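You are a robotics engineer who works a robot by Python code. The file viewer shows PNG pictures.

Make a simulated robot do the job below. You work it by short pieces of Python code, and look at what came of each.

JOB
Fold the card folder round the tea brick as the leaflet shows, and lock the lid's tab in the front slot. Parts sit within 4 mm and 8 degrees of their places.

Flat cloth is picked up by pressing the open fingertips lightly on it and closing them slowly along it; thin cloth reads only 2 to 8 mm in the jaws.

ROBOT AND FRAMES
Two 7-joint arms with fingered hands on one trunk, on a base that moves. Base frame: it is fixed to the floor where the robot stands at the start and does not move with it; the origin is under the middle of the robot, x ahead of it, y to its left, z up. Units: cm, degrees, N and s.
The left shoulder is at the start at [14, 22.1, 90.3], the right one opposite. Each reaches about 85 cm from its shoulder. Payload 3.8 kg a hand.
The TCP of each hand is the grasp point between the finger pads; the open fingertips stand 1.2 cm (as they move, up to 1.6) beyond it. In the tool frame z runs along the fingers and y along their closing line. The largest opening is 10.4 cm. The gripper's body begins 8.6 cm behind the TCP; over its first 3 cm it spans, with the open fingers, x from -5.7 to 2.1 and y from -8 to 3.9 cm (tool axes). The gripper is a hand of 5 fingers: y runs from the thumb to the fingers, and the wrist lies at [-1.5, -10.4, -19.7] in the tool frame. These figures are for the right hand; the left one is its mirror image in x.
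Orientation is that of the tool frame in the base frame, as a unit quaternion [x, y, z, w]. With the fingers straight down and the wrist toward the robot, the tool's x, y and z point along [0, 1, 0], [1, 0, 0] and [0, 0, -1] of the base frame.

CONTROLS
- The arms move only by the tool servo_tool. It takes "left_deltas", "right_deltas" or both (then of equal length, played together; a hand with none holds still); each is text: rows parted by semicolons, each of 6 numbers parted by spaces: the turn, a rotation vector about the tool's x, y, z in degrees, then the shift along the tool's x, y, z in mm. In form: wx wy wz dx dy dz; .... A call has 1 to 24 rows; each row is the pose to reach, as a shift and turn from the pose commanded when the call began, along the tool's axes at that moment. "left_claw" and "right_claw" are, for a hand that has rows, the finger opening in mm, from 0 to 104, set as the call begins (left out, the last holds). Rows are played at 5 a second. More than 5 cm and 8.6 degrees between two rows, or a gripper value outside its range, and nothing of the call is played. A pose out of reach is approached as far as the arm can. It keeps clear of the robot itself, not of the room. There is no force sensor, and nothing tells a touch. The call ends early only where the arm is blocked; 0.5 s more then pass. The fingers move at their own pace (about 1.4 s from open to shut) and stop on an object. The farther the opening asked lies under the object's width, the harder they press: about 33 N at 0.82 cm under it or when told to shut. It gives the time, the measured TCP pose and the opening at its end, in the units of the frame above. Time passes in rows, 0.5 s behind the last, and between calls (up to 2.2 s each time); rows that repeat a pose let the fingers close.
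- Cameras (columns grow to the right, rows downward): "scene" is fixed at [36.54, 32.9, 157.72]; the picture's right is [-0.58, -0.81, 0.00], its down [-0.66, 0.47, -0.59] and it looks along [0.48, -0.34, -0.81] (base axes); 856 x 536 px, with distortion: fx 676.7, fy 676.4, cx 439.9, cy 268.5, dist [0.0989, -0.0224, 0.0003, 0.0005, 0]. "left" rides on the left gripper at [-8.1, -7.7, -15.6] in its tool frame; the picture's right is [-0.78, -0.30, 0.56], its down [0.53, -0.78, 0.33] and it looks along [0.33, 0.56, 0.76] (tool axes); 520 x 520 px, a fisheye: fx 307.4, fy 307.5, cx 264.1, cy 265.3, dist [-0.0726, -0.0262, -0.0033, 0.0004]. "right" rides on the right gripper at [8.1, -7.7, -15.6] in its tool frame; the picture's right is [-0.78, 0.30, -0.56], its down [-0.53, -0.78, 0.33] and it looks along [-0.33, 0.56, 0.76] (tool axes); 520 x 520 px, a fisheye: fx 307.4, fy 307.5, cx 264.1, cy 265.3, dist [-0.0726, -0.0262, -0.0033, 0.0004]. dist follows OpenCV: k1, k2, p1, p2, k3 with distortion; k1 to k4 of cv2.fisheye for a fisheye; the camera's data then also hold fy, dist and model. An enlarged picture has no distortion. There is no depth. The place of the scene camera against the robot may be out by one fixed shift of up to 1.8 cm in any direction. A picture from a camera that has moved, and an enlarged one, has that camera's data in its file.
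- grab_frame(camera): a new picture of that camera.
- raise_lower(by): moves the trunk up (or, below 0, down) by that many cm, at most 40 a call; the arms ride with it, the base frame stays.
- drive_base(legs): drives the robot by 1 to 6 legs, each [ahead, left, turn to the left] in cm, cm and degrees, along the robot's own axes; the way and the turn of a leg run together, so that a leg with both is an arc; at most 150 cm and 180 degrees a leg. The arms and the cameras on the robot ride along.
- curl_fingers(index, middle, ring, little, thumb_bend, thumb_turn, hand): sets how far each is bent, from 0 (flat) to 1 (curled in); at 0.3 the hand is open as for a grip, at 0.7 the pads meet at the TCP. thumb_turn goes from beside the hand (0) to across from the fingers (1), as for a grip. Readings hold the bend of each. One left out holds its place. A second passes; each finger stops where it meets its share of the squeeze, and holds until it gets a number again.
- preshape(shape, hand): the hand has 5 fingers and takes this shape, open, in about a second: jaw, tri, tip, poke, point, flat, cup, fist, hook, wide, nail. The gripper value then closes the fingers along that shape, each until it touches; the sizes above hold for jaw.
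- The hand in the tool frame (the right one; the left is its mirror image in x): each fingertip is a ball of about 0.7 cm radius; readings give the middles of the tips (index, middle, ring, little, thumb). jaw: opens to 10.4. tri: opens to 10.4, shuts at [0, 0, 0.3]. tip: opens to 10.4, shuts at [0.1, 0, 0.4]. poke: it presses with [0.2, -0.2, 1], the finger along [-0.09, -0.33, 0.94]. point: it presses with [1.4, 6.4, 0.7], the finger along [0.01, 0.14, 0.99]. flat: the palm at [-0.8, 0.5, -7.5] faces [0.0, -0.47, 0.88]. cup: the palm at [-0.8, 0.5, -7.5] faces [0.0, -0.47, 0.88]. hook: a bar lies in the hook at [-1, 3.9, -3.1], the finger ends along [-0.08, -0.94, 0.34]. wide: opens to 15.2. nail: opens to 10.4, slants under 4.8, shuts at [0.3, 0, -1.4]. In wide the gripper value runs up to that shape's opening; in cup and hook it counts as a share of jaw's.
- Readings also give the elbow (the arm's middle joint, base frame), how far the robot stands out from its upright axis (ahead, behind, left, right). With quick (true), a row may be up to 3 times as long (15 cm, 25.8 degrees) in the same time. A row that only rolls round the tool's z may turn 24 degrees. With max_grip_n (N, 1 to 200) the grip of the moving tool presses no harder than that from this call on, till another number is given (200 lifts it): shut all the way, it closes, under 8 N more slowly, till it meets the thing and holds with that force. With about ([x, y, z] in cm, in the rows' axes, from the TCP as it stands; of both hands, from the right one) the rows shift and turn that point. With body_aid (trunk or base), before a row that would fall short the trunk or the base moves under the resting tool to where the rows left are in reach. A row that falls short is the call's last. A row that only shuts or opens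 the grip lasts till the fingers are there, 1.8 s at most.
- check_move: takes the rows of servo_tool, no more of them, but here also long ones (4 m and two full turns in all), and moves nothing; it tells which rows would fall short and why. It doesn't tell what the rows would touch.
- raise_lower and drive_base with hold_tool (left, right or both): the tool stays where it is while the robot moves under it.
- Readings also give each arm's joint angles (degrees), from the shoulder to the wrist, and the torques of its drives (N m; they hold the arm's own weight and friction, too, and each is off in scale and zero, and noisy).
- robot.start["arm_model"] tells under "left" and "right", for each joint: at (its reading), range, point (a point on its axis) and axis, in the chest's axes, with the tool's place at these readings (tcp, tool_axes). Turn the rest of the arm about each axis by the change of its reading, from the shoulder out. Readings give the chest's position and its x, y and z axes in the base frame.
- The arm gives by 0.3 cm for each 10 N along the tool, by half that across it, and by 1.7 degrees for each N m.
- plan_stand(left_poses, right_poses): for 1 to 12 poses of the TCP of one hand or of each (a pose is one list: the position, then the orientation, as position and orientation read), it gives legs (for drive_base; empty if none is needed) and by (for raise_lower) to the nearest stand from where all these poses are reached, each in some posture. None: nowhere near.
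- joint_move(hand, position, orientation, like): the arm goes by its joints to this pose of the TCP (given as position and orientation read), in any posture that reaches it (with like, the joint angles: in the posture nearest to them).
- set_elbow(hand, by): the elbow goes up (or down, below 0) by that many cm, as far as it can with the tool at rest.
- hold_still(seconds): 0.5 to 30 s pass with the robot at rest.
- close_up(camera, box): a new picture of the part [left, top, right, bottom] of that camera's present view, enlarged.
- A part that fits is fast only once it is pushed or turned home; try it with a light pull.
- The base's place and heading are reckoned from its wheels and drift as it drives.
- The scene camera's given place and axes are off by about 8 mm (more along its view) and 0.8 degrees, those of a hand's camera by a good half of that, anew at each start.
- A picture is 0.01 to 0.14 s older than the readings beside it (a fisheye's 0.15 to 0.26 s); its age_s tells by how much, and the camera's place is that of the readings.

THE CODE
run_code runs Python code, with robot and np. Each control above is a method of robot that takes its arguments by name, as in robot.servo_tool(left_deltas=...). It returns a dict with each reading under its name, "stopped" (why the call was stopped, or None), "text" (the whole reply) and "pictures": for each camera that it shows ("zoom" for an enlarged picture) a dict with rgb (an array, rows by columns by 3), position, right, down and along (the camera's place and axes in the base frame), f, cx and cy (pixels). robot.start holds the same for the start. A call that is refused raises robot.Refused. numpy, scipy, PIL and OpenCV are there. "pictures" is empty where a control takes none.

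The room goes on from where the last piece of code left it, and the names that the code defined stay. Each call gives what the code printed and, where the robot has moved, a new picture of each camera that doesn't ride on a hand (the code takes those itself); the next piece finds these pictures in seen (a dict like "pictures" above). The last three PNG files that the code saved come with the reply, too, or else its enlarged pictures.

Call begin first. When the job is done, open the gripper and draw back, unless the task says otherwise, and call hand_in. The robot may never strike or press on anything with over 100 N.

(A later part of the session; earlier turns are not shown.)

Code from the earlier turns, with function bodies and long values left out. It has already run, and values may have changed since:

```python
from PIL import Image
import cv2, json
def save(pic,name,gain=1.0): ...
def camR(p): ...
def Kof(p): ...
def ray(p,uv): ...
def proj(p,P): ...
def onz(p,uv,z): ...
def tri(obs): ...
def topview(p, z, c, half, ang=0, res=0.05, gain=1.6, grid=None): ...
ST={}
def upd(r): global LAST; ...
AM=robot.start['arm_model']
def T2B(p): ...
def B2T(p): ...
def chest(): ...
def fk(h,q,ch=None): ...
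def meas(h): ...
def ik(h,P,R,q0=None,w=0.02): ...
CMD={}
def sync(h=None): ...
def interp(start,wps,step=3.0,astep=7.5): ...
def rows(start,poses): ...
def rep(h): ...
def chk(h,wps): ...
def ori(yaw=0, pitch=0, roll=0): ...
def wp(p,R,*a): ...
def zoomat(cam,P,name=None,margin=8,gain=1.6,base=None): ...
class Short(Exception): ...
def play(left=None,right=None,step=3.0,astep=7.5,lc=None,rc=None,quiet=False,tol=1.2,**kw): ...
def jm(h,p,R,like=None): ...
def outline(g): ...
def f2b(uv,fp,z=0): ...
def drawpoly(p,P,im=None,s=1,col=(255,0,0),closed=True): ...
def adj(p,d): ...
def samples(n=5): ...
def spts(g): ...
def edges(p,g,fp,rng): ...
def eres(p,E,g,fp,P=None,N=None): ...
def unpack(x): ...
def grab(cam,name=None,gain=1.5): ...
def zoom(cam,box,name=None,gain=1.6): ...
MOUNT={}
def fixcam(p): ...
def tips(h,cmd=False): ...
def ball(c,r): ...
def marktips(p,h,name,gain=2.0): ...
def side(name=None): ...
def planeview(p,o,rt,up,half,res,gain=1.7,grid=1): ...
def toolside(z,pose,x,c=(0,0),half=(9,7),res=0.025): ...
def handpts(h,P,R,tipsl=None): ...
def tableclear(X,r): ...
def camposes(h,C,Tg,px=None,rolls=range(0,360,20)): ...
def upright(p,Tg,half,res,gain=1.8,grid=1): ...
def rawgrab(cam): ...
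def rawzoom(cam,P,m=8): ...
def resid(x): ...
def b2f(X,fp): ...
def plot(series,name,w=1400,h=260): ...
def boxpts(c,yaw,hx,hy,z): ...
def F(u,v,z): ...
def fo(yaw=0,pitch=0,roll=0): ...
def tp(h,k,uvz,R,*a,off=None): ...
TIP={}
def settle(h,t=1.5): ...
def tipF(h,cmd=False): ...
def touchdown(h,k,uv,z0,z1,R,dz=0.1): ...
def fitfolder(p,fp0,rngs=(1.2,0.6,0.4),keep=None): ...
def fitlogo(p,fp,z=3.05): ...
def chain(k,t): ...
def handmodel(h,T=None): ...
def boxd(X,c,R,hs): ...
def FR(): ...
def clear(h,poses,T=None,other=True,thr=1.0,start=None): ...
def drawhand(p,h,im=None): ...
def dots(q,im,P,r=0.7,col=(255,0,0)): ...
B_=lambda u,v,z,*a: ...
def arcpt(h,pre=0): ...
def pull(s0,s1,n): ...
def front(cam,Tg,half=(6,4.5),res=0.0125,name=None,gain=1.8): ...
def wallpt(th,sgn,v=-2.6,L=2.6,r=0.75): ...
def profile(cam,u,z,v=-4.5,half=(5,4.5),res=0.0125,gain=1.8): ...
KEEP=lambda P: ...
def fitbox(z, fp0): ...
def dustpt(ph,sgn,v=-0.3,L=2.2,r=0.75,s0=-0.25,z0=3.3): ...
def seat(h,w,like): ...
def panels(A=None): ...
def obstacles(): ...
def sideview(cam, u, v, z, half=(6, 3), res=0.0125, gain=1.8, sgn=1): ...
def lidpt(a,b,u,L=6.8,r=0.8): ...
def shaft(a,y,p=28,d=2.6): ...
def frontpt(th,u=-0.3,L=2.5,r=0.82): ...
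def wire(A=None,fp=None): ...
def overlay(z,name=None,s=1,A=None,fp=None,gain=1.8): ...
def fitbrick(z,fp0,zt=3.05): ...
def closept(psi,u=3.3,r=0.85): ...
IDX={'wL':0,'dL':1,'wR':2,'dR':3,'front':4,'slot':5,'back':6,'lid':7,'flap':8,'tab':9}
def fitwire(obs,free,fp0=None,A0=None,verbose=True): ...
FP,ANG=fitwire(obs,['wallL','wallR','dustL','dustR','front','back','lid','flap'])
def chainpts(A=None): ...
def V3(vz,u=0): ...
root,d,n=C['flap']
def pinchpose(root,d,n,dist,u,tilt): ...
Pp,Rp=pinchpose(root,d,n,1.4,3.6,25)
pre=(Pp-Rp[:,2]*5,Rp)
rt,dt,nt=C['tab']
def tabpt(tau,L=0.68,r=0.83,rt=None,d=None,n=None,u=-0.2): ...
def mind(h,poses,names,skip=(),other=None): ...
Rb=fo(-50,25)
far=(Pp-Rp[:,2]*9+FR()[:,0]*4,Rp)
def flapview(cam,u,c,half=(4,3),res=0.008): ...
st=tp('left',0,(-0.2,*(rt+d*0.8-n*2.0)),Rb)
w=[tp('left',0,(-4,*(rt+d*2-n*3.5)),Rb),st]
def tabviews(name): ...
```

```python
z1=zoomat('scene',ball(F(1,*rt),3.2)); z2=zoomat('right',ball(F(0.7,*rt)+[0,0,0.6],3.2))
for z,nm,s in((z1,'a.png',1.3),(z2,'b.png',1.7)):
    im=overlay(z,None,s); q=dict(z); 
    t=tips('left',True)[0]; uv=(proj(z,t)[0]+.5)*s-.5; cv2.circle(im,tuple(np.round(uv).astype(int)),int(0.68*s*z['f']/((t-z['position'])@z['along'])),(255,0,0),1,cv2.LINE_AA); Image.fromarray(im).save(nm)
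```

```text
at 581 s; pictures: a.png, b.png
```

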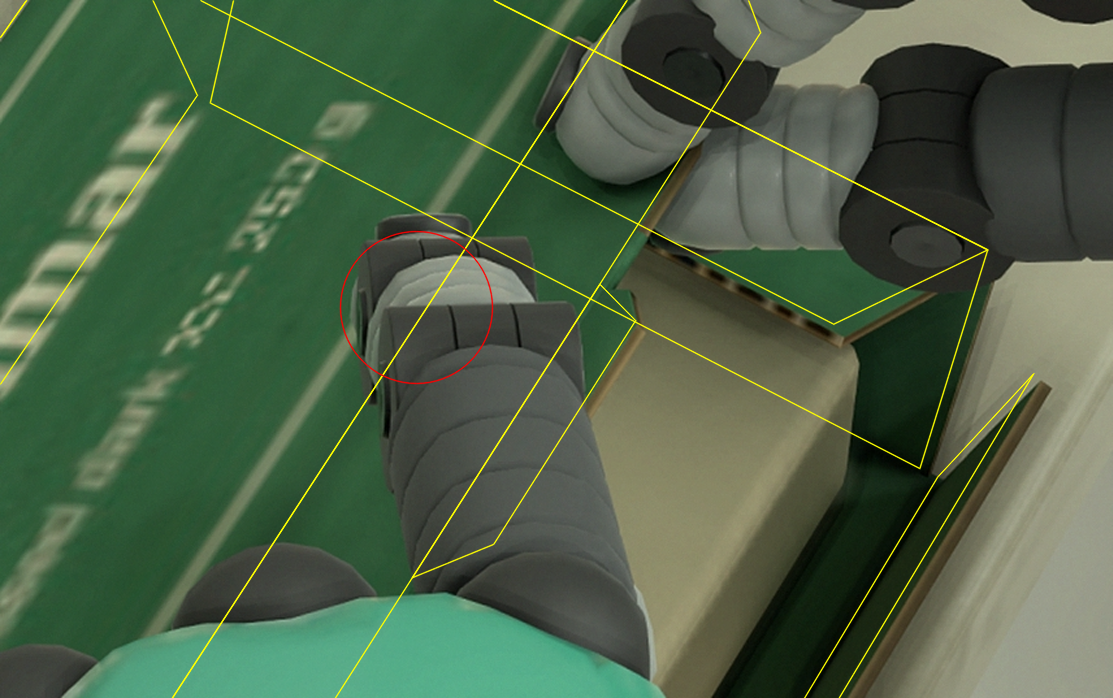

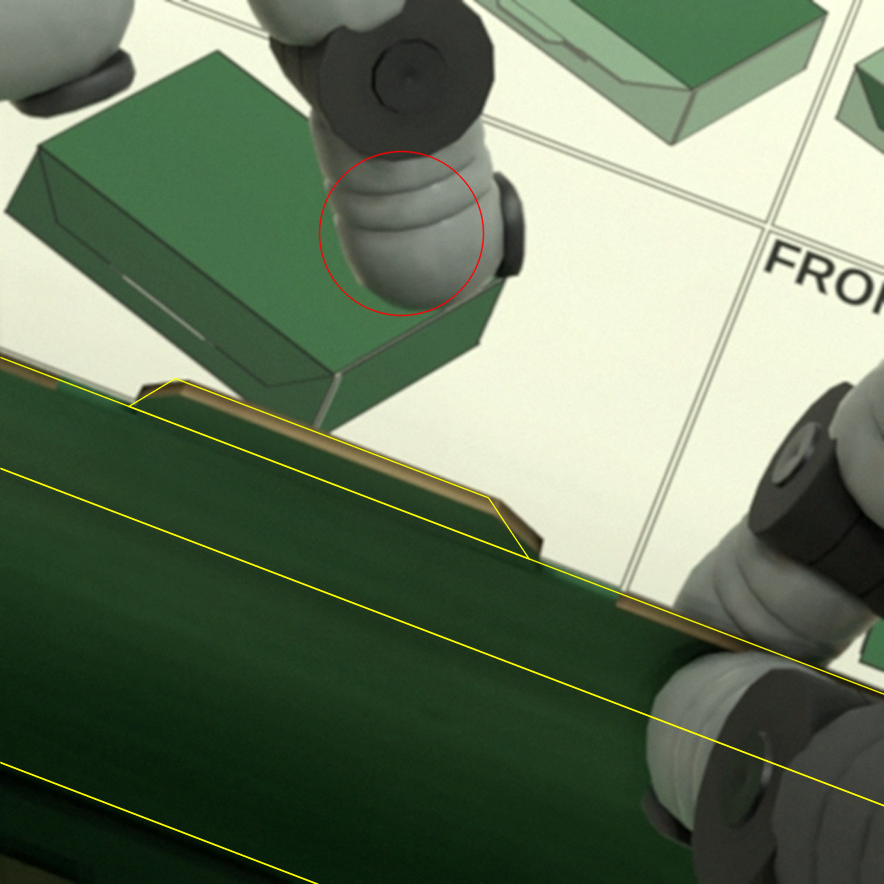

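```python
def rview(half=3.2,s=1.0):
    z=zoomat('right',ball(F(0.7,*rt),half)); return cv2.resize(np.clip(z['rgb']*2.0,0,255).astype(np.uint8),None,fx=s,fy=s)
ims=[]
for rng in(range(-20,46,10),range(55,91,7),range(96,131,5)):
    play(left=[tp('left',0,tabpt(t,rt=rt,d=d,n=n),Rb,0.25) for t in rng],quiet=True); upd(robot.hold_still(seconds=0.6)); ims.append(rview()); print(tipF('left')[0],tabpt(rng[-1],rt=rt,d=d,n=n))
Image.fromarray(np.hstack(ims)).save('a.png'); zoomat('scene',ball(F(1,*rt),3.5),'b.png'); zoomat('left',ball(F(0,*rt),3.5),'c.png');
```

```text
[-0.11 -3.76 11.84] (-0.2, np.float64(-3.8766130820060667), np.float64(11.800626227054583))
[-0.21 -4.26 10.97] (-0.2, np.float64(-4.327397555898745), np.float64(10.972084201654534))
[-0.32 -4.1  10.27] (-0.2, np.float64(-4.0987479262612165), np.float64(10.394044291481565))
at 589 s; pictures: scene, a.png, b.png, c.png
```

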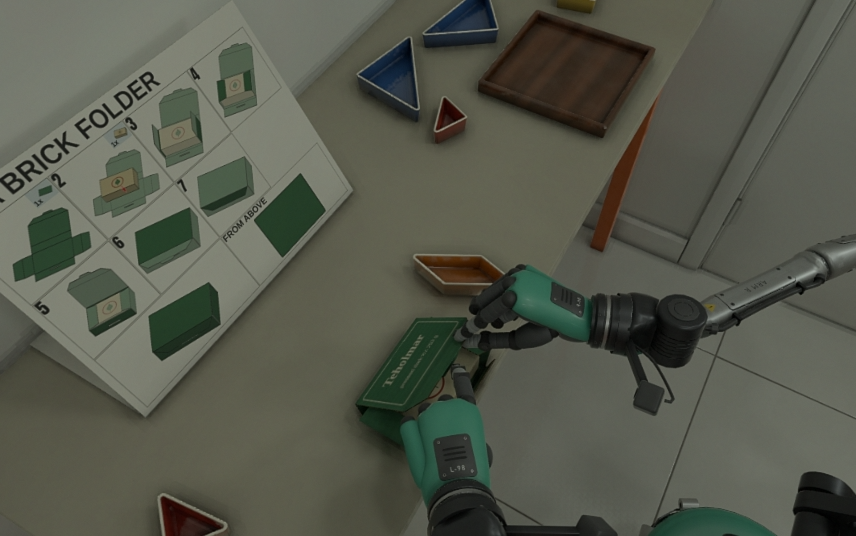

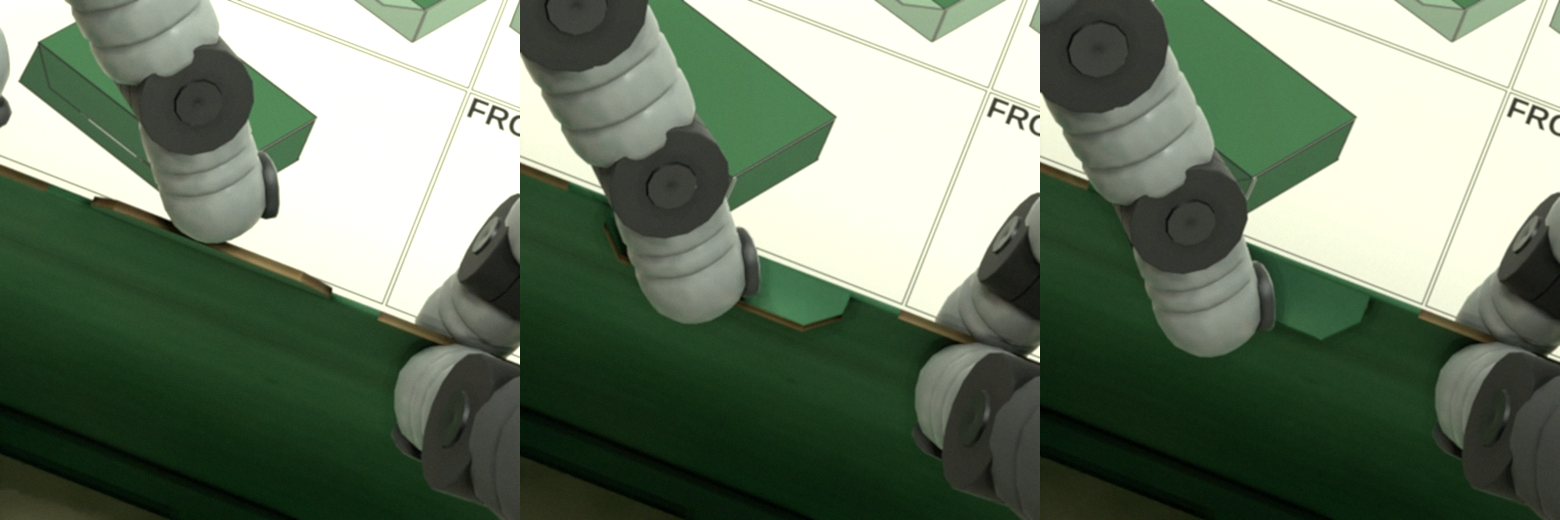

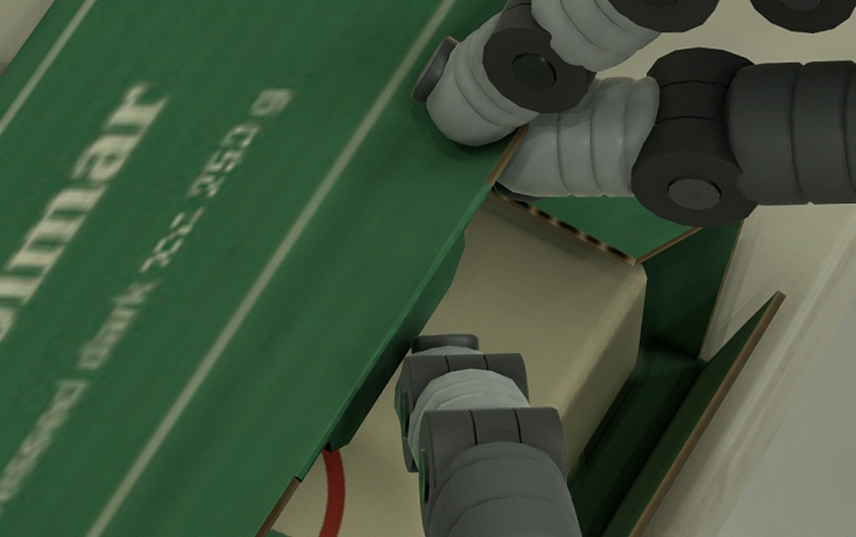

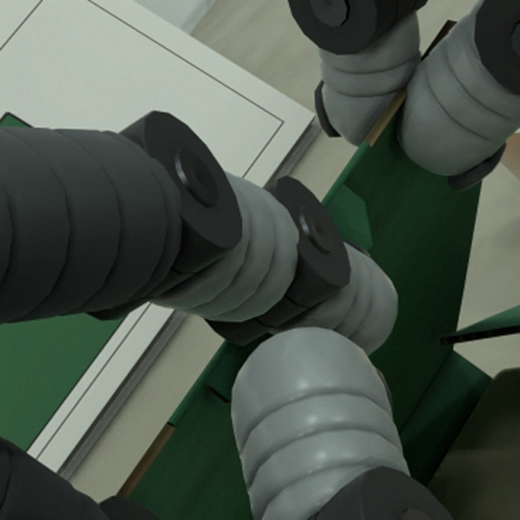

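```python
def campose(h,uvz,R): return (F(*uvz)-R@MOUNT[h][0],R)
def lookside(v,z,u=-29,R=None):
    R=fo(-58,30) if R is None else R; return campose('left',(u,v,z),R)
out=tp('left',0,(-0.2,*(rt+d*2.2+n*1.2)),Rb,0.4)
w=[out,tp('left',0,(-11,-6,14),Rb),lookside(-3.3,12)]; clear('left',w[1:],start=out[:2]); play(left=w); upd(robot.hold_still(seconds=0.6))
Image.fromarray(flapview('left',-1.72,rt,half=(2.5,2),res=0.005)).save('a.png'); Image.fromarray(rview()).save('b.png')
```

```text
left clearance {}
Traceback (most recent call last):
  File "code93", line 6, in <module>
    w=[out,tp('left',0,(-11,-6,14),Rb),lookside(-3.3,12)]; clear('left',w[1:],start=out[:2]); play(left=w); upd(robot.hold_still(seconds=0.6))
                                                                                              ~~~~^^^^^^^^
  File "code12", line 14, in play
    if 'every row is in reach' not in t: raise Short(t)
                                         ^^^^^^^^^^^^^^
Short: left hand would fall short: row 17 (row 17: the arm is stretched; short by 1.3 cm and 0.0 degrees; the last pose is in reach with the trunk moved by -10.0 cm; with body_aid the robot looks for a place from which the rows are in reach)
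left fingertips at the last pose, as now bent (base frame): [[73.2, 31.1, 83.4], [67.2, 38.1, 84.8], [67.7, 39.6, 85.2], [68.1, 40.8, 85.5], [69.6, 33.1, 84.1]]
at 589 s; pictures: scene
```

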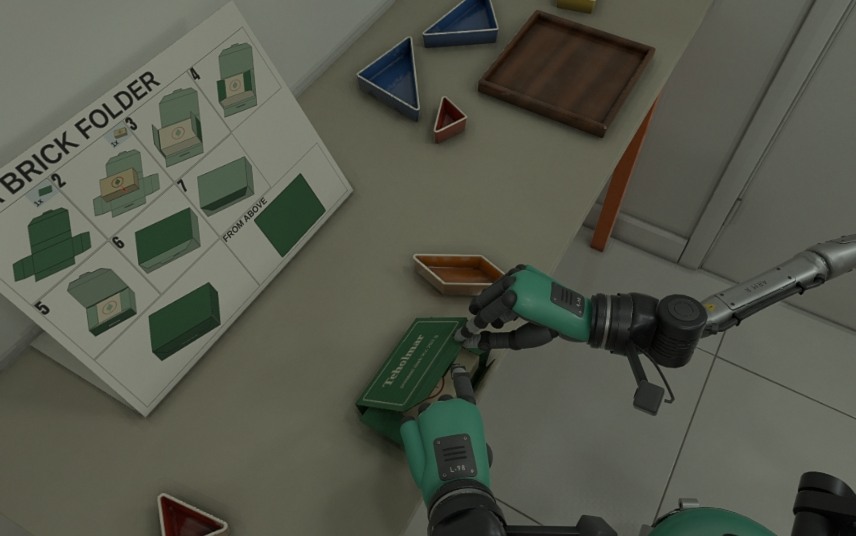

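```python
w=[out,tp('left',0,(-11,-6,14),Rb),lookside(-7,12,-27)]; clear('left',w[1:],start=out[:2]); play(left=w); upd(robot.hold_still(seconds=0.6))
Image.fromarray(flapview('left',-1.72,rt,half=(2.5,2),res=0.005)).save('a.png'); Image.fromarray(rview()).save('b.png')
```

```text
left clearance {}
left T [74.12  1.9  80.22] err [-0.06 -0.04 -0.02] rot [-0.12  0.25 -0.15] open 9.58 q [ 53.  27. -25.  43. 104. -63. -86.]
at 593 s; pictures: scene, a.png, b.png
```

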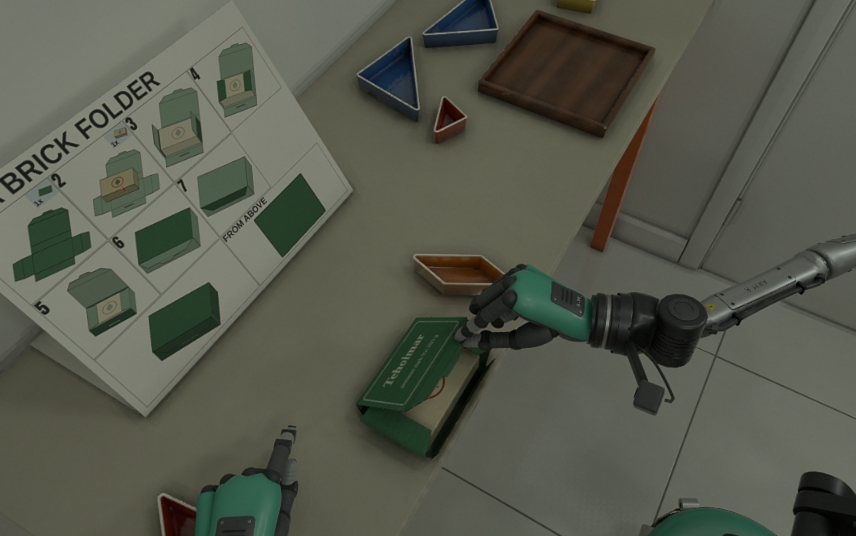

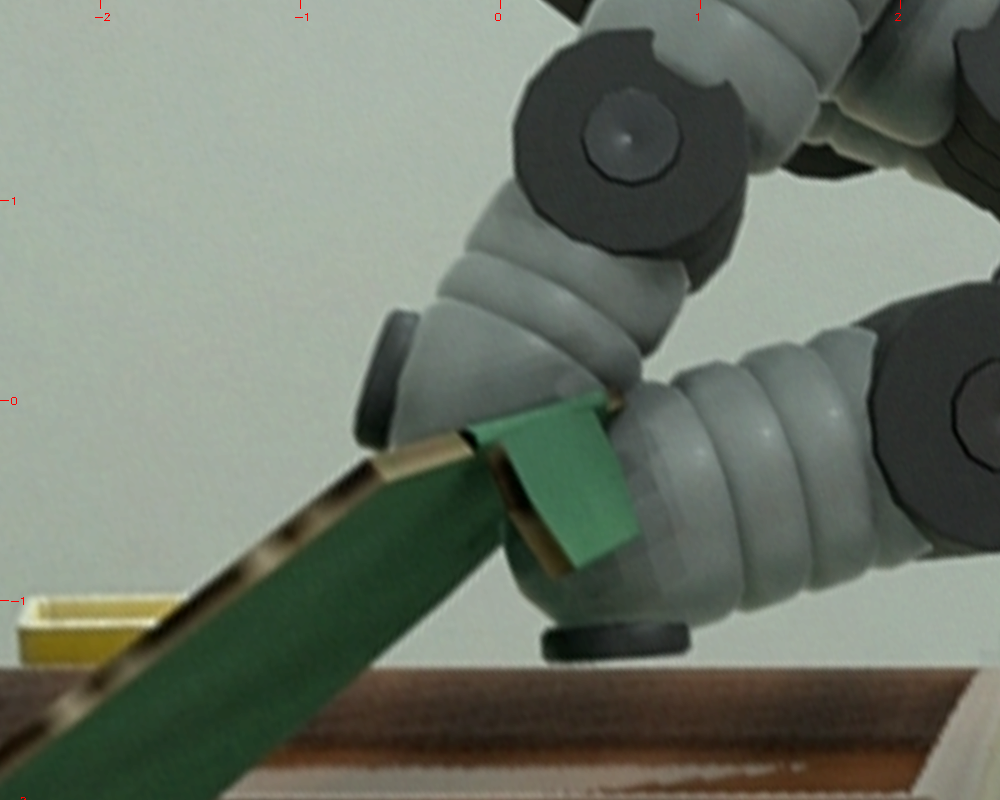

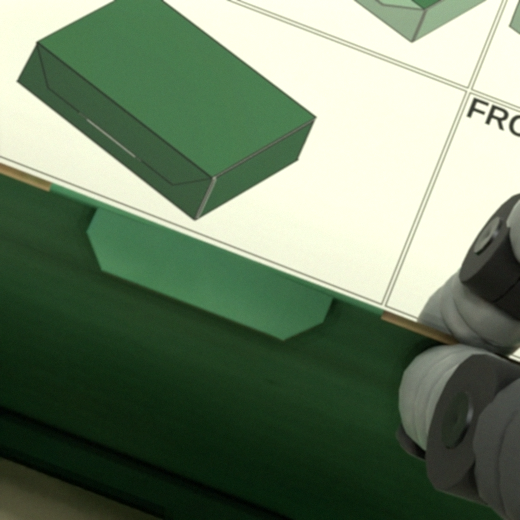

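```python
play(right=[CMD['right']]*7,rc=32,quiet=True); upd(robot.hold_still(seconds=1.5))
ANG['tab']=100
zl=zoomat('left',np.vstack(wire()[7:]),margin=4); overlay(zl,'a.png',2.0)
Image.fromarray(flapview('left',-1.72,rt-d*1,half=(3,2.5),res=0.006)).save('b.png'); zs=zoomat('scene',np.vstack(wire()),margin=4); overlay(zs,'c.png',1.3);
```

```text
at 598 s; pictures: scene, a.png, b.png, c.png
```

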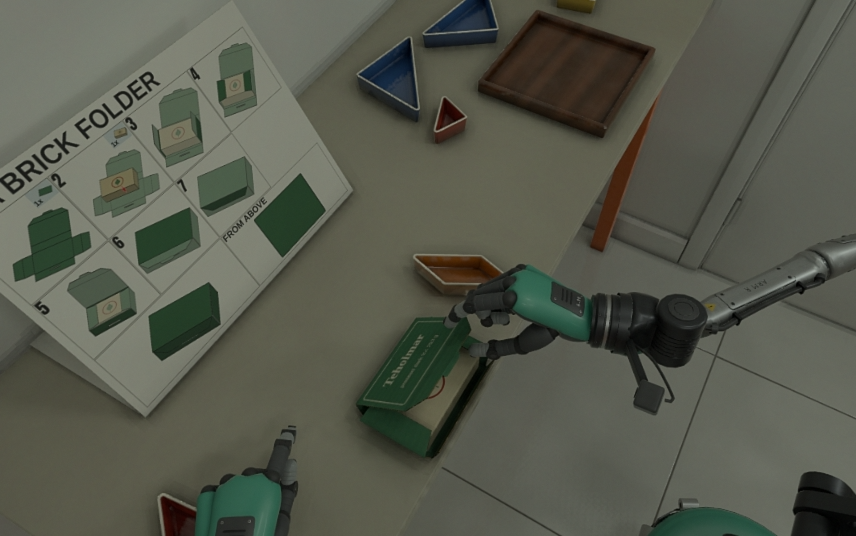

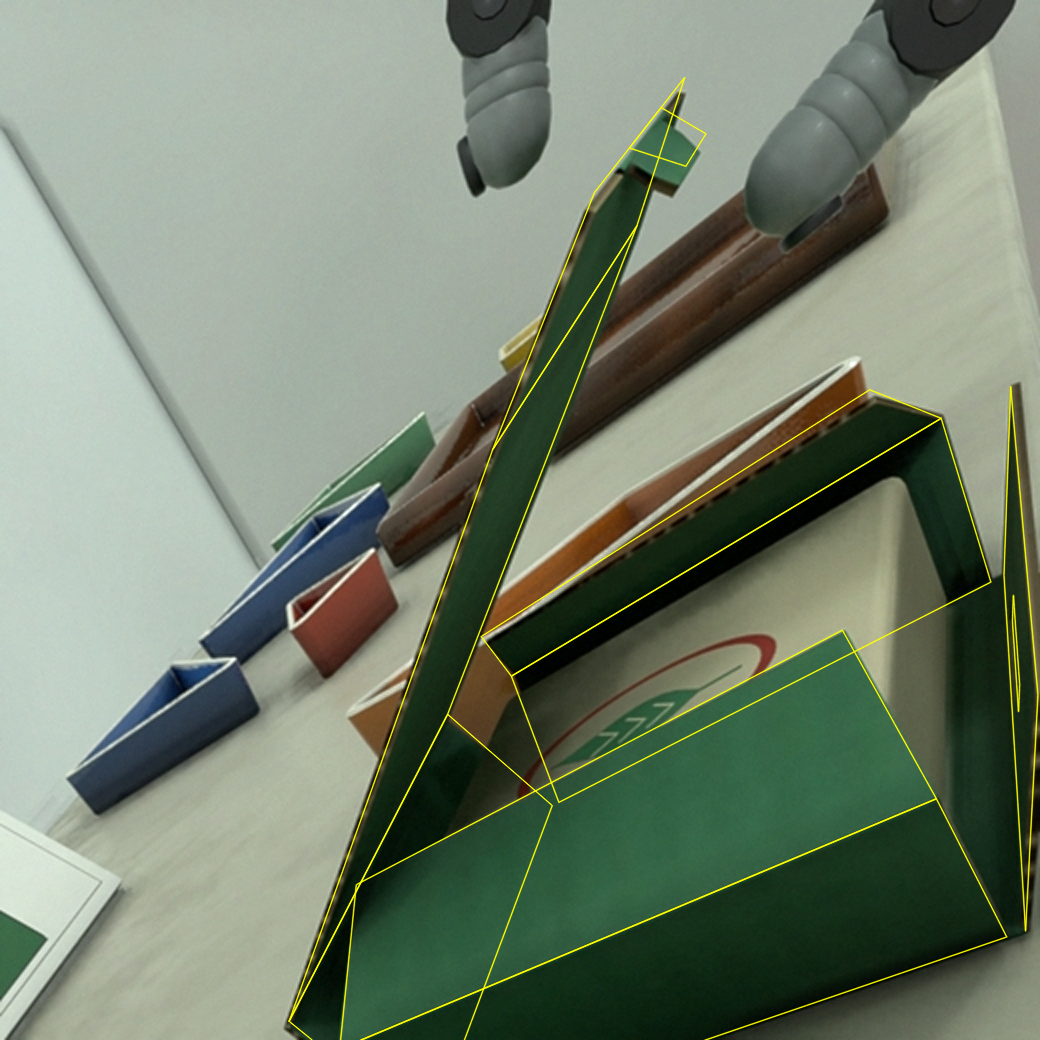

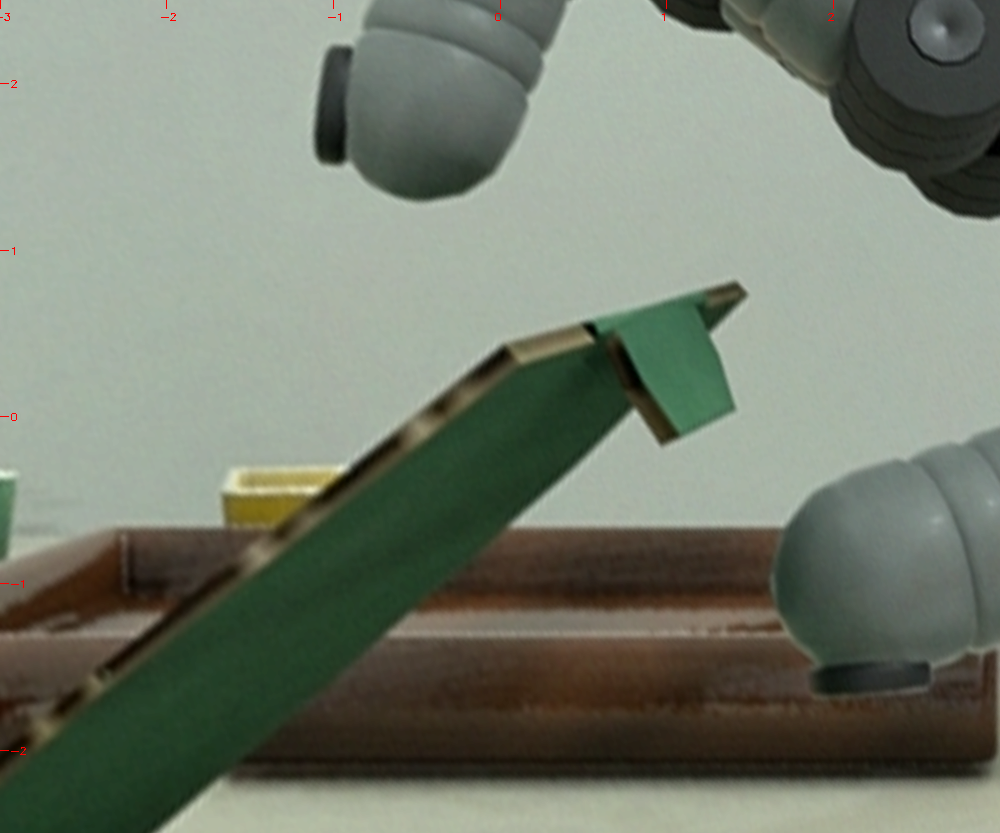

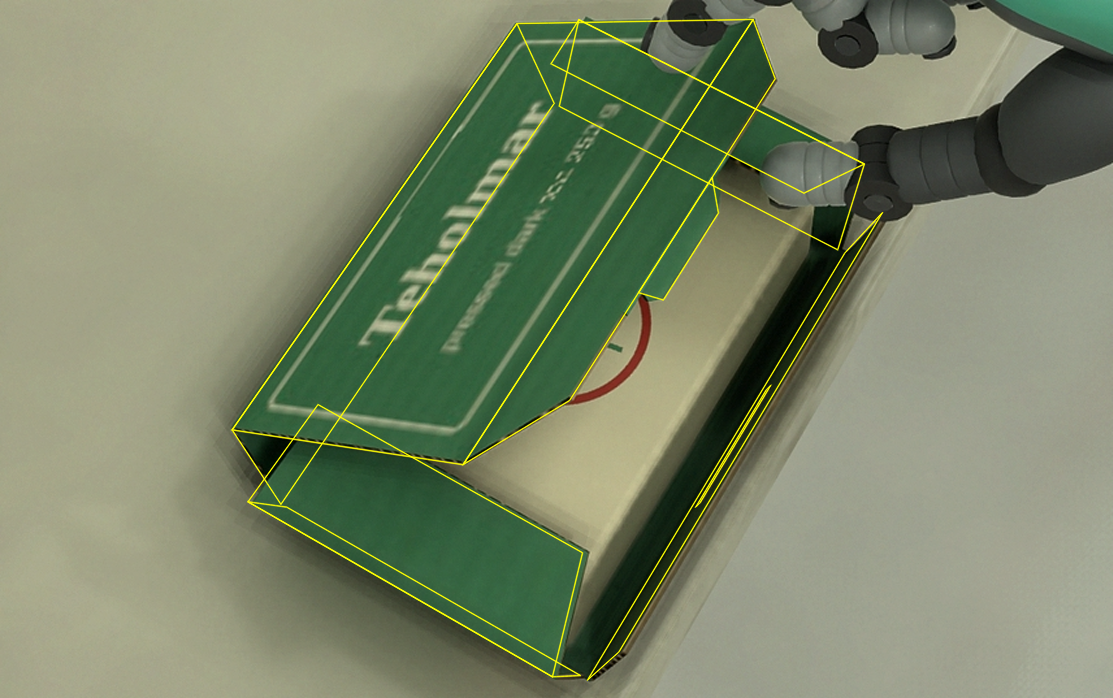

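```python
def tabpoly(tau):
    t=np.radians(tau); e=d*np.cos(t)+n*np.sin(t); P=[(u,l) for u in np.linspace(-1.27,1.27,9) for l in(0.8,)]+[(-1.72,0.35),(-1.5,0.57),(1.72,0.35),(-1.72,0.1)]
    return np.array([F(u,*(rt+e*l)) for u,l in P])
def fingerdist(pose,X):
    P,R=pose[:2]; t=P+R@TIP['left'][0]; ax=-(R@np.array([-0.01,0.14,0.99])); s=np.clip((X-t)@ax,0,4); return (np.linalg.norm(X-t-s[:,None]*ax,axis=1)-0.66).min()
ANG['tab']=106
for yaw,pitch in((-45,62),(-55,62),(-65,62),(-45,70),(-55,70),(-35,75)):
    R=fo(yaw,pitch); po=lambda a,nn=0.95: tp('left',0,(-0.3,*(rt+d*a+n*nn)),R)
    A_=np.arange(-2.2,0.5,0.02); a0=A_[np.argmax([fingerdist(po(a),tabpoly(106))<0 for a in A_])]; a1=A_[np.argmax([fingerdist(po(a),tabpoly(67))<0 for a in A_])]
    q,e=ik('left',*po(a1)[:2],[10,60,-50,100,70,40,-25])
    print(yaw,pitch,round(a0,2),round(a1,2),mind('left',[po(a0-0.4),po(a1)],['flap','lid','table','front','dustL'],skip=('i3','i2'),other=(Pp,Rp)),np.round(q),round(e,2))
```

```text
-45 62 -1.82 -1.24 (np.float64(0.51), np.float64(2.9)) [ 40.  47. -70.  89.  48.  34.   3.] 0.0
-55 62 -1.7 -1.14 (np.float64(0.2), np.float64(2.88)) [ 51.  47. -80.  80.  35.  41.  22.] 0.0
-65 62 -1.54 -1.06 (np.float64(-0.31), np.float64(2.87)) [ 58.  42. -87.  69.  26.  52.  36.] 0.0
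-45 70 -1.36 -0.76 (np.float64(-0.07), np.float64(2.87)) [ 39.  42. -70.  82.  45.  45.   5.] 0.0
-55 70 -1.4 -0.82 (np.float64(-0.21), np.float64(2.86)) [ 47.  41. -78.  72.  35.  52.  21.] 0.0
-35 75 -1.12 -0.54 (np.float64(0.13), np.float64(2.88)) [ 30.  37. -64.  82.  51.  48. -10.] 0.0
at 598 s; pictures: none, as the robot has not moved
```

```python
for c in ('scene','left','right'):
    p=grab(c); Image.fromarray(np.clip(p['rgb']*1.5,0,255).astype(np.uint8)).save(c+'.png')
rep('left'); rep('right'); print(tipF('left'), tipF('right'))
print(IDX)
```

```text
left T [74.19  1.79 80.14] err [ 0.01 -0.14 -0.1 ] rot [ 0.13  0.26 -0.18] open 9.58 q [ 53.  27. -25.  43. 104. -63. -85.]
right T [ 63.62 -20.9   88.81] err [ 0.02 -0.02  0.08] rot [-0.27  0.02 -0.15] open 3.3 q [ 32.  36. -57. 112. -42. -39.  98.]
[[-13.57   9.23   5.28]
 [-22.31   6.63   6.83]
 [-23.48   7.7    7.18]
 [-24.33   8.49   7.6 ]
 [-16.77   6.82   6.08]] [[ 3.8  -0.98 12.37]
 [ 6.65 -6.   13.27]
 [ 8.55 -6.21 13.1 ]
 [ 9.8  -6.37 13.02]
 [ 3.83 -4.22  8.89]]
{'wL': 0, 'dL': 1, 'wR': 2, 'dR': 3, 'front': 4, 'slot': 5, 'back': 6, 'lid': 7, 'flap': 8, 'tab': 9}
at 598 s; pictures: scene.png, left.png, right.png
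```

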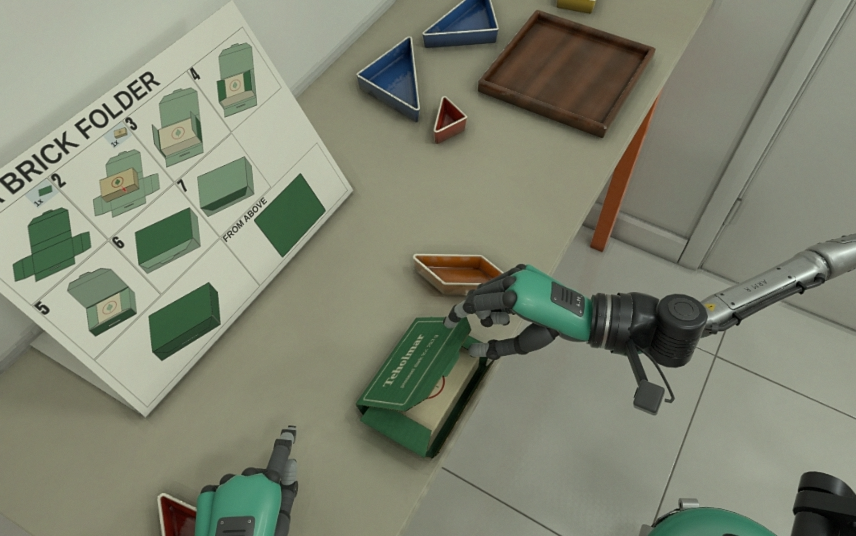

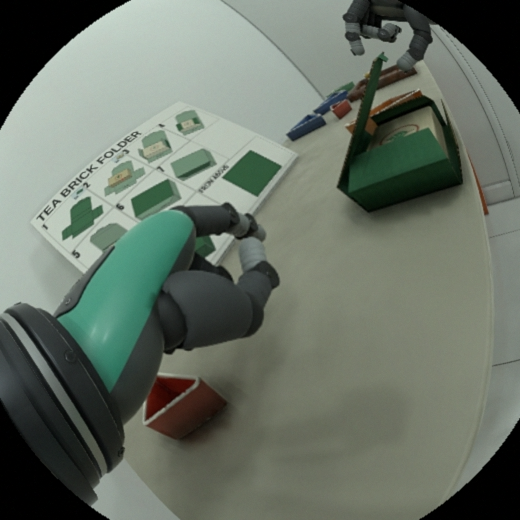

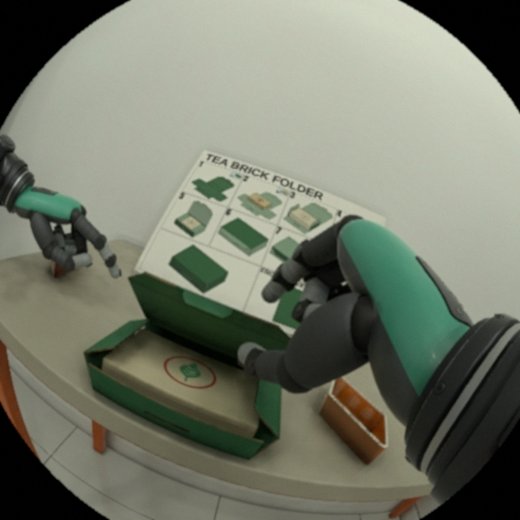

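```python
print(root,d,n,rt,TIP)
for y,p_ in((-45,62),(-35,75),(-58,30)):
    R=fo(y,p_); c=chain(0,np.array(TIP['left'][0])*[-1,1,1]); fd=(c[3]-c[2])*[-1,1,1]; fd/=np.linalg.norm(fd); w=FR().T@R@fd; print(y,p_,w.round(2),(w[1:]@d).round(2),(w[1:]@n).round(2))
```

```text
[-1.51  9.56] [-0.74  0.67] [-0.67 -0.74] [-3.14 11.04] {'left': array([[-1.44,  6.24, -0.01],
       [ 1.02, -0.67, -5.67],
       [ 2.54, -0.87, -6.19],
       [ 3.66, -0.93, -6.72],
       [-1.74,  3.12, -2.63]]), 'right': array([[ 0.04,  2.3 ,  0.44],
       [-0.93, -0.36, -4.72],
       [-2.5 , -0.71, -5.51],
       [-3.69, -0.8 , -6.19],
       [ 0.05, -2.43,  0.27]])}
-45 62 [ 0.61  0.54 -0.58] -0.79 0.07
-35 75 [ 0.57  0.73 -0.39] -0.8 -0.2
-58 30 [ 0.34  0.16 -0.92] -0.74 0.58
at 598 s; pictures: none, as the robot has not moved
```

```python
def hk(a,R,u=-0.3,b=0.95,*k): return tp('left',0,(u,*(rt+d*a+n*b)),R,*k)
def tabmesh(tau):
    t=np.radians(tau); e=d*np.cos(t)+n*np.sin(t); P=[(u,0.8) for u in np.linspace(-1.27,1.27,14)]+[(s*u,l) for s in(-1,1) for u,l in((1.72,0.35),(1.5,0.57),(1.72,0.1))]
    return np.array([F(u,*(rt+e*l)) for u,l in P])
for y,p_,ro in((-45,62,0),(-35,75,0),(-60,75,0),(-70,75,0),(-60,85,0),(-50,85,0),(-70,65,0)):
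  R=fo(y,p_,ro)
  for u in(-1.2,-0.3):
    aa=np.arange(-3,0.6,0.02); r=[]
    for tau in(106,90,80,70):
        ds=np.array([fingerdist(hk(a,R,u),tabmesh(tau)) for a in aa])-0.075; r.append(aa[np.argmax(ds<0)].round(2))
    w=hk(-1,R,u); out=[]
    for like in([40,47,-70,89,48,34,3],ST['left_joint angles'],[5,60,-50,110,70,40,-25]):
        q,e=ik('left',w[0],R,like); out.append((q.round().astype(int).tolist(),round(e,1)))
    print(y,p_,u,r,mind('left',[hk(-2.5,R,u),hk(-.5,R,u)],['lid','flap','dustL','wallL'],skip=('i3',),other=CMD['right']),out[0],out[1][1],out[2][1])
print(AM['left']['range'])
```

```text
-45 62 -1.2 [np.float64(-1.24), np.float64(-1.04), np.float64(-0.9), np.float64(-0.78)] (np.float64(0.03), np.float64(3.77)) ([40, 49, -71, 90, 48, 34, 4], np.float64(0.0)) 0.0 0.0
-45 62 -0.3 [np.float64(-1.96), np.float64(-1.78), np.float64(-1.62), np.float64(-1.44)] (np.float64(0.03), np.float64(2.91)) ([40, 48, -70, 90, 48, 33, 3], np.float64(0.0)) 0.0 0.0
-35 75 -1.2 [np.float64(-1.12), np.float64(-0.94), np.float64(-0.78), np.float64(-0.62)] (np.float64(-0.41), np.float64(3.77)) ([31, 38, -64, 81, 51, 49, -8], np.float64(0.0)) 0.0 0.0
-35 75 -0.3 [np.float64(-1.26), np.float64(-1.08), np.float64(-0.94), np.float64(-0.74)] (np.float64(-0.53), np.float64(2.91)) ([31, 37, -64, 81, 51, 48, -9], np.float64(0.0)) 0.0 0.0
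-60 75 -1.2 [np.float64(-1.02), np.float64(-0.8), np.float64(-0.66), np.float64(-0.5)] (np.float64(-0.82), np.float64(3.75)) ([51, 35, -82, 59, 32, 65, 28], np.float64(0.0)) 0.0 0.0
-60 75 -0.3 [np.float64(-1.3), np.float64(-1.12), np.float64(-0.96), np.float64(-0.8)] (np.float64(-0.72), np.float64(2.89)) ([51, 34, -82, 59, 33, 64, 27], np.float64(0.0)) 0.0 0.0
-70 75 -1.2 [np.float64(-0.98), np.float64(-0.76), np.float64(-0.62), np.float64(-0.48)] (np.float64(-0.91), np.float64(3.73)) ([56, 27, -87, 42, 27, 77, 39], np.float64(0.0)) 0.0 0.0
-70 75 -0.3 [np.float64(-1.24), np.float64(-1.04), np.float64(-0.88), np.float64(-0.74)] (np.float64(-0.75), np.float64(2.88)) ([56, 27, -87, 43, 27, 76, 39], np.float64(0.0)) 0.0 0.0
-60 85 -1.2 [np.float64(-0.96), np.float64(-0.74), np.float64(-0.6), np.float64(-0.46)] (np.float64(-0.8), np.float64(3.74)) ([49, 23, -80, 40, 34, 80, 29], np.float64(0.0)) 0.0 0.0
-60 85 -0.3 [np.float64(-1.04), np.float64(-0.84), np.float64(-0.68), np.float64(-0.52)] (np.float64(-0.82), np.float64(2.88)) ([49, 22, -80, 40, 34, 79, 29], np.float64(0.0)) 0.0 0.0
-50 85 -1.2 [np.float64(-0.98), np.float64(-0.78), np.float64(-0.64), np.float64(-0.48)] (np.float64(-0.81), np.float64(3.75)) ([43, 28, -75, 54, 38, 71, 17], np.float64(0.0)) 0.0 0.0
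-50 85 -0.3 [np.float64(-1.04), np.float64(-0.86), np.float64(-0.7), np.float64(-0.54)] (np.float64(-0.79), np.float64(2.9)) ([43, 27, -75, 54, 38, 71, 16], np.float64(0.0)) 0.0 0.0
-70 65 -1.2 [np.float64(-1.04), np.float64(-0.84), np.float64(-0.72), np.float64(-0.62)] (np.float64(-0.46), np.float64(3.74)) ([60, 37, -90, 58, 24, 63, 41], np.float64(0.0)) 0.0 0.0
-70 65 -0.3 [np.float64(-1.46), np.float64(-1.26), np.float64(-1.16), np.float64(-1.04)] (np.float64(-0.47), np.float64(2.88)) ([60, 37, -90, 59, 24, 62, 40], np.float64(0.0)) 0.0 0.0
[[-66.0, 170.0], [-23.0, 147.0], [-147.0, 147.0], [2.0, 144.0], [-164.0, 164.0], [-115.0, 115.0], [-172.0, 172.0]]
at 598 s; pictures: none, as the robot has not moved
```

```python
Rh=fo(-48,62)
for u in (-1.0,):
    aa=np.arange(-3,0.6,0.02); r=[]
    for tau in(106,90,80,70,60):
        ds=np.array([fingerdist(hk(a,Rh,u,1.0),tabmesh(tau)) for a in aa])-0.075; r.append(float(aa[np.argmax(ds<0)].round(2)))
    print(u,r)
w0=tp('left',0,(-14,-6,16),Rh); w1=hk(-2.3,Rh,-4,2.4); w2=hk(-2.0,Rh,-1.0,1.0); w3=hk(-0.7,Rh,-1.0,1.0)
P,R=CMD['left']; up=(P+np.array([0,0,10.]),R)
clear('left',[up,w0,w1]); clear('left',[w2,w3],start=w1[:2])
for w in (w0,w2): print(ik('left',w[0],w[1])[0].round())
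seq=interp(CMD['left'],[up,w0,w1,w2,w3],6,15); print(len(seq)); print(robot.check_move(left_deltas=rows(CMD['left'],seq))['text'])
print(b2f(w2[0]+w2[1]@MOUNT['left'][0],FP), b2f(CMD['right'][0]+CMD['right'][1]@MOUNT['right'][0],FP))
```

```text
-1.0 [-1.34, -1.14, -1.0, -0.84, -0.66]
left clearance {('flap', 'i3T'): 0.8, ('flap', 'i3'): 0.86, ('front', 't2'): 0.83}
left clearance {('front', 't2'): 0.82, ('lid', 'i3'): 0.32, ('lid', 'i3T'): 0.25, ('flap', 'i2'): 0.04, ('flap', 'i3'): 0.14, ('flap', 'i3T'): 0.24, ('dustL', 'm2'): 0.88, ('flap', 'i1'): 0.69, ('tab', 'i2'): -0.32, ('tab', 'i3'): -0.53, ('lid', 'i2'): 0.93, ('tab', 'i3T'): -0.14}
[  3.  20.  11.  97. 117. -56. -89.]
[  10.   10.   -5.   84.  116.  -46. -104.]
10
every row is in reach
left fingertips at the last pose, as now bent (base frame): [[64.2, 11.2, 87.7], [57.7, 16.9, 84.3], [57.8, 18.4, 84.3], [57.9, 19.7, 84.5], [60.5, 12.5, 86.2]]
[[-11.64 -20.87   3.97]] [[  3.15 -20.97  16.95]]
at 598 s; pictures: scene
```

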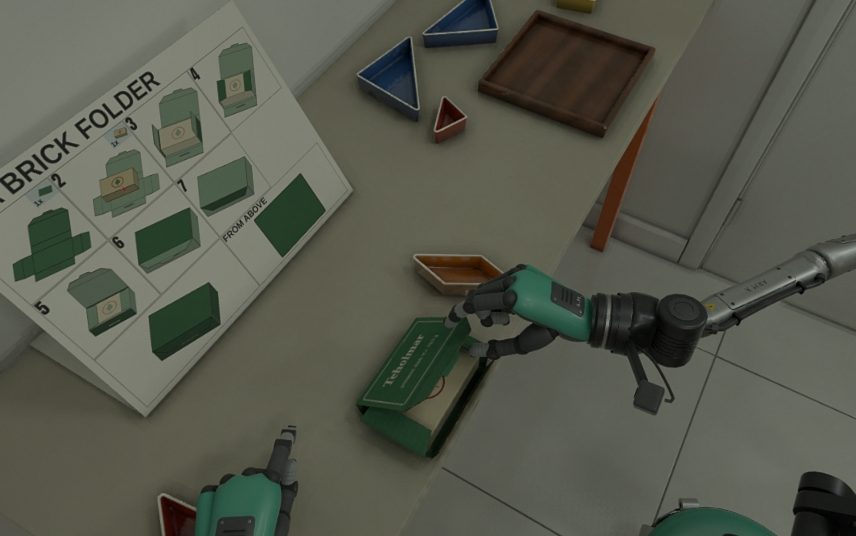

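```python
a0=flapview('left',-1.5,rt,half=(3,2.5),res=0.008)
play(right=[CMD['right']],rc=0); settle('right',0.8)
a1=flapview('left',-1.5,rt,half=(3,2.5),res=0.008)
Image.fromarray(np.hstack([a0,a1])).save('a.png'); rv0=rview(); Image.fromarray(rv0).save('b.png'); print(tipF('right'))
```

```text
right T [ 63.63 -20.91  88.8 ] err [ 0.03 -0.04  0.07] rot [-0.27  0.02 -0.15] open 0.03 q [ 32.  36. -57. 112. -42. -39.  98.]
right [ 0.13  0.32  0.42 -0.76 -0.32 -5.6  -2.48 -0.57 -6.4  -3.61 -0.67 -6.87 -0.08 -0.78  0.33]
[[ 3.63 -2.32 10.93]
 [ 6.98 -6.5  13.88]
 [ 8.88 -6.66 13.7 ]
 [10.1  -6.69 13.59]
 [ 3.86 -3.06 10.11]]
at 600 s; pictures: scene, a.png, b.png
```

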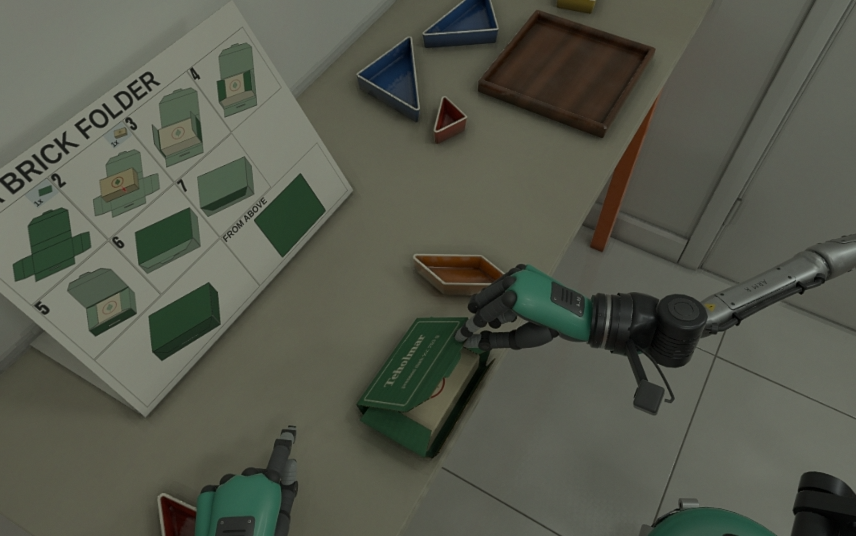

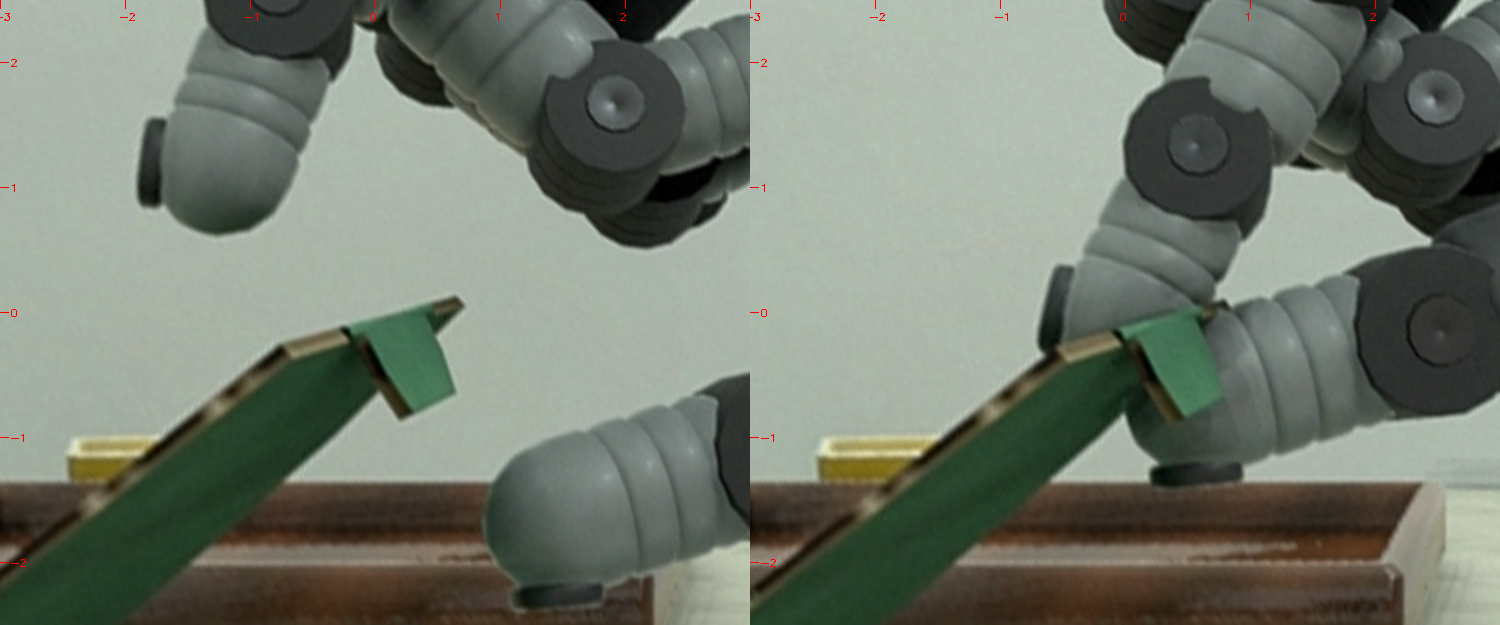

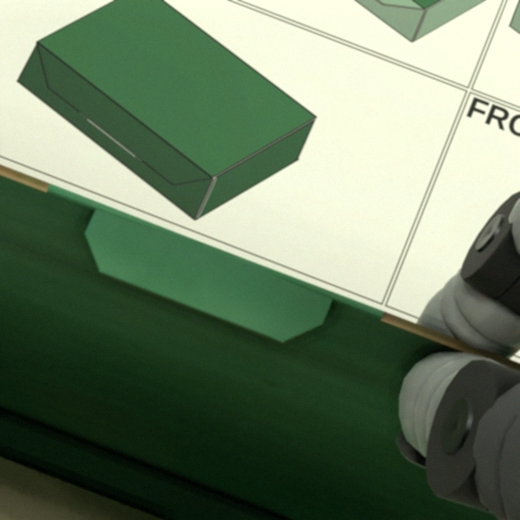

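```python
P,R=CMD['left']; up=(P+np.array([0,0,10.]),R)
play(left=[up,w0]); settle('left',0.6)
w1=hk(-2.3,Rh,-4,2.4)
play(left=[tp('left',0,(-9,-6,9.5),Rh),w1],step=2); settle('left',0.6); print(tipF('left')[0])
def lview(cam='left',half=3.0,s=1.4,c=None):
    z=zoomat(cam,ball(F(0,*rt) if c is None else c,half)); return z,cv2.resize(np.clip(z['rgb']*2.2,0,255).astype(np.uint8),None,fx=s,fy=s,interpolation=cv2.INTER_CUBIC)
z,im=lview(); Image.fromarray(im).save('a.png'); Image.fromarray(rview(4.5)).save('b.png')
```

```text
left T [59.74  0.28 88.43] err [0.   0.08 0.04] rot [ 0.29 -0.07  0.11] open 9.58 q [  2.  28.   5.  98. 127. -49. -93.]
left [-1.38  6.19  0.04  1.02 -0.67 -5.67  2.54 -0.87 -6.19  3.66 -0.93 -6.72 -1.74  3.12 -2.63]
left T [62.48 -9.94 80.11] err [-0.04 -0.09 -0.06] rot [ 0.09 -0.03 -0.21] open 9.58 q [   9.   14.   -6.   83.  123.  -47. -107.]
left [-1.38  6.19  0.04  1.02 -0.67 -5.67  2.54 -0.87 -6.19  3.66 -0.93 -6.72 -1.74  3.12 -2.63]
[-3.92 -3.15  7.66]
at 606 s; pictures: scene, a.png, b.png
```

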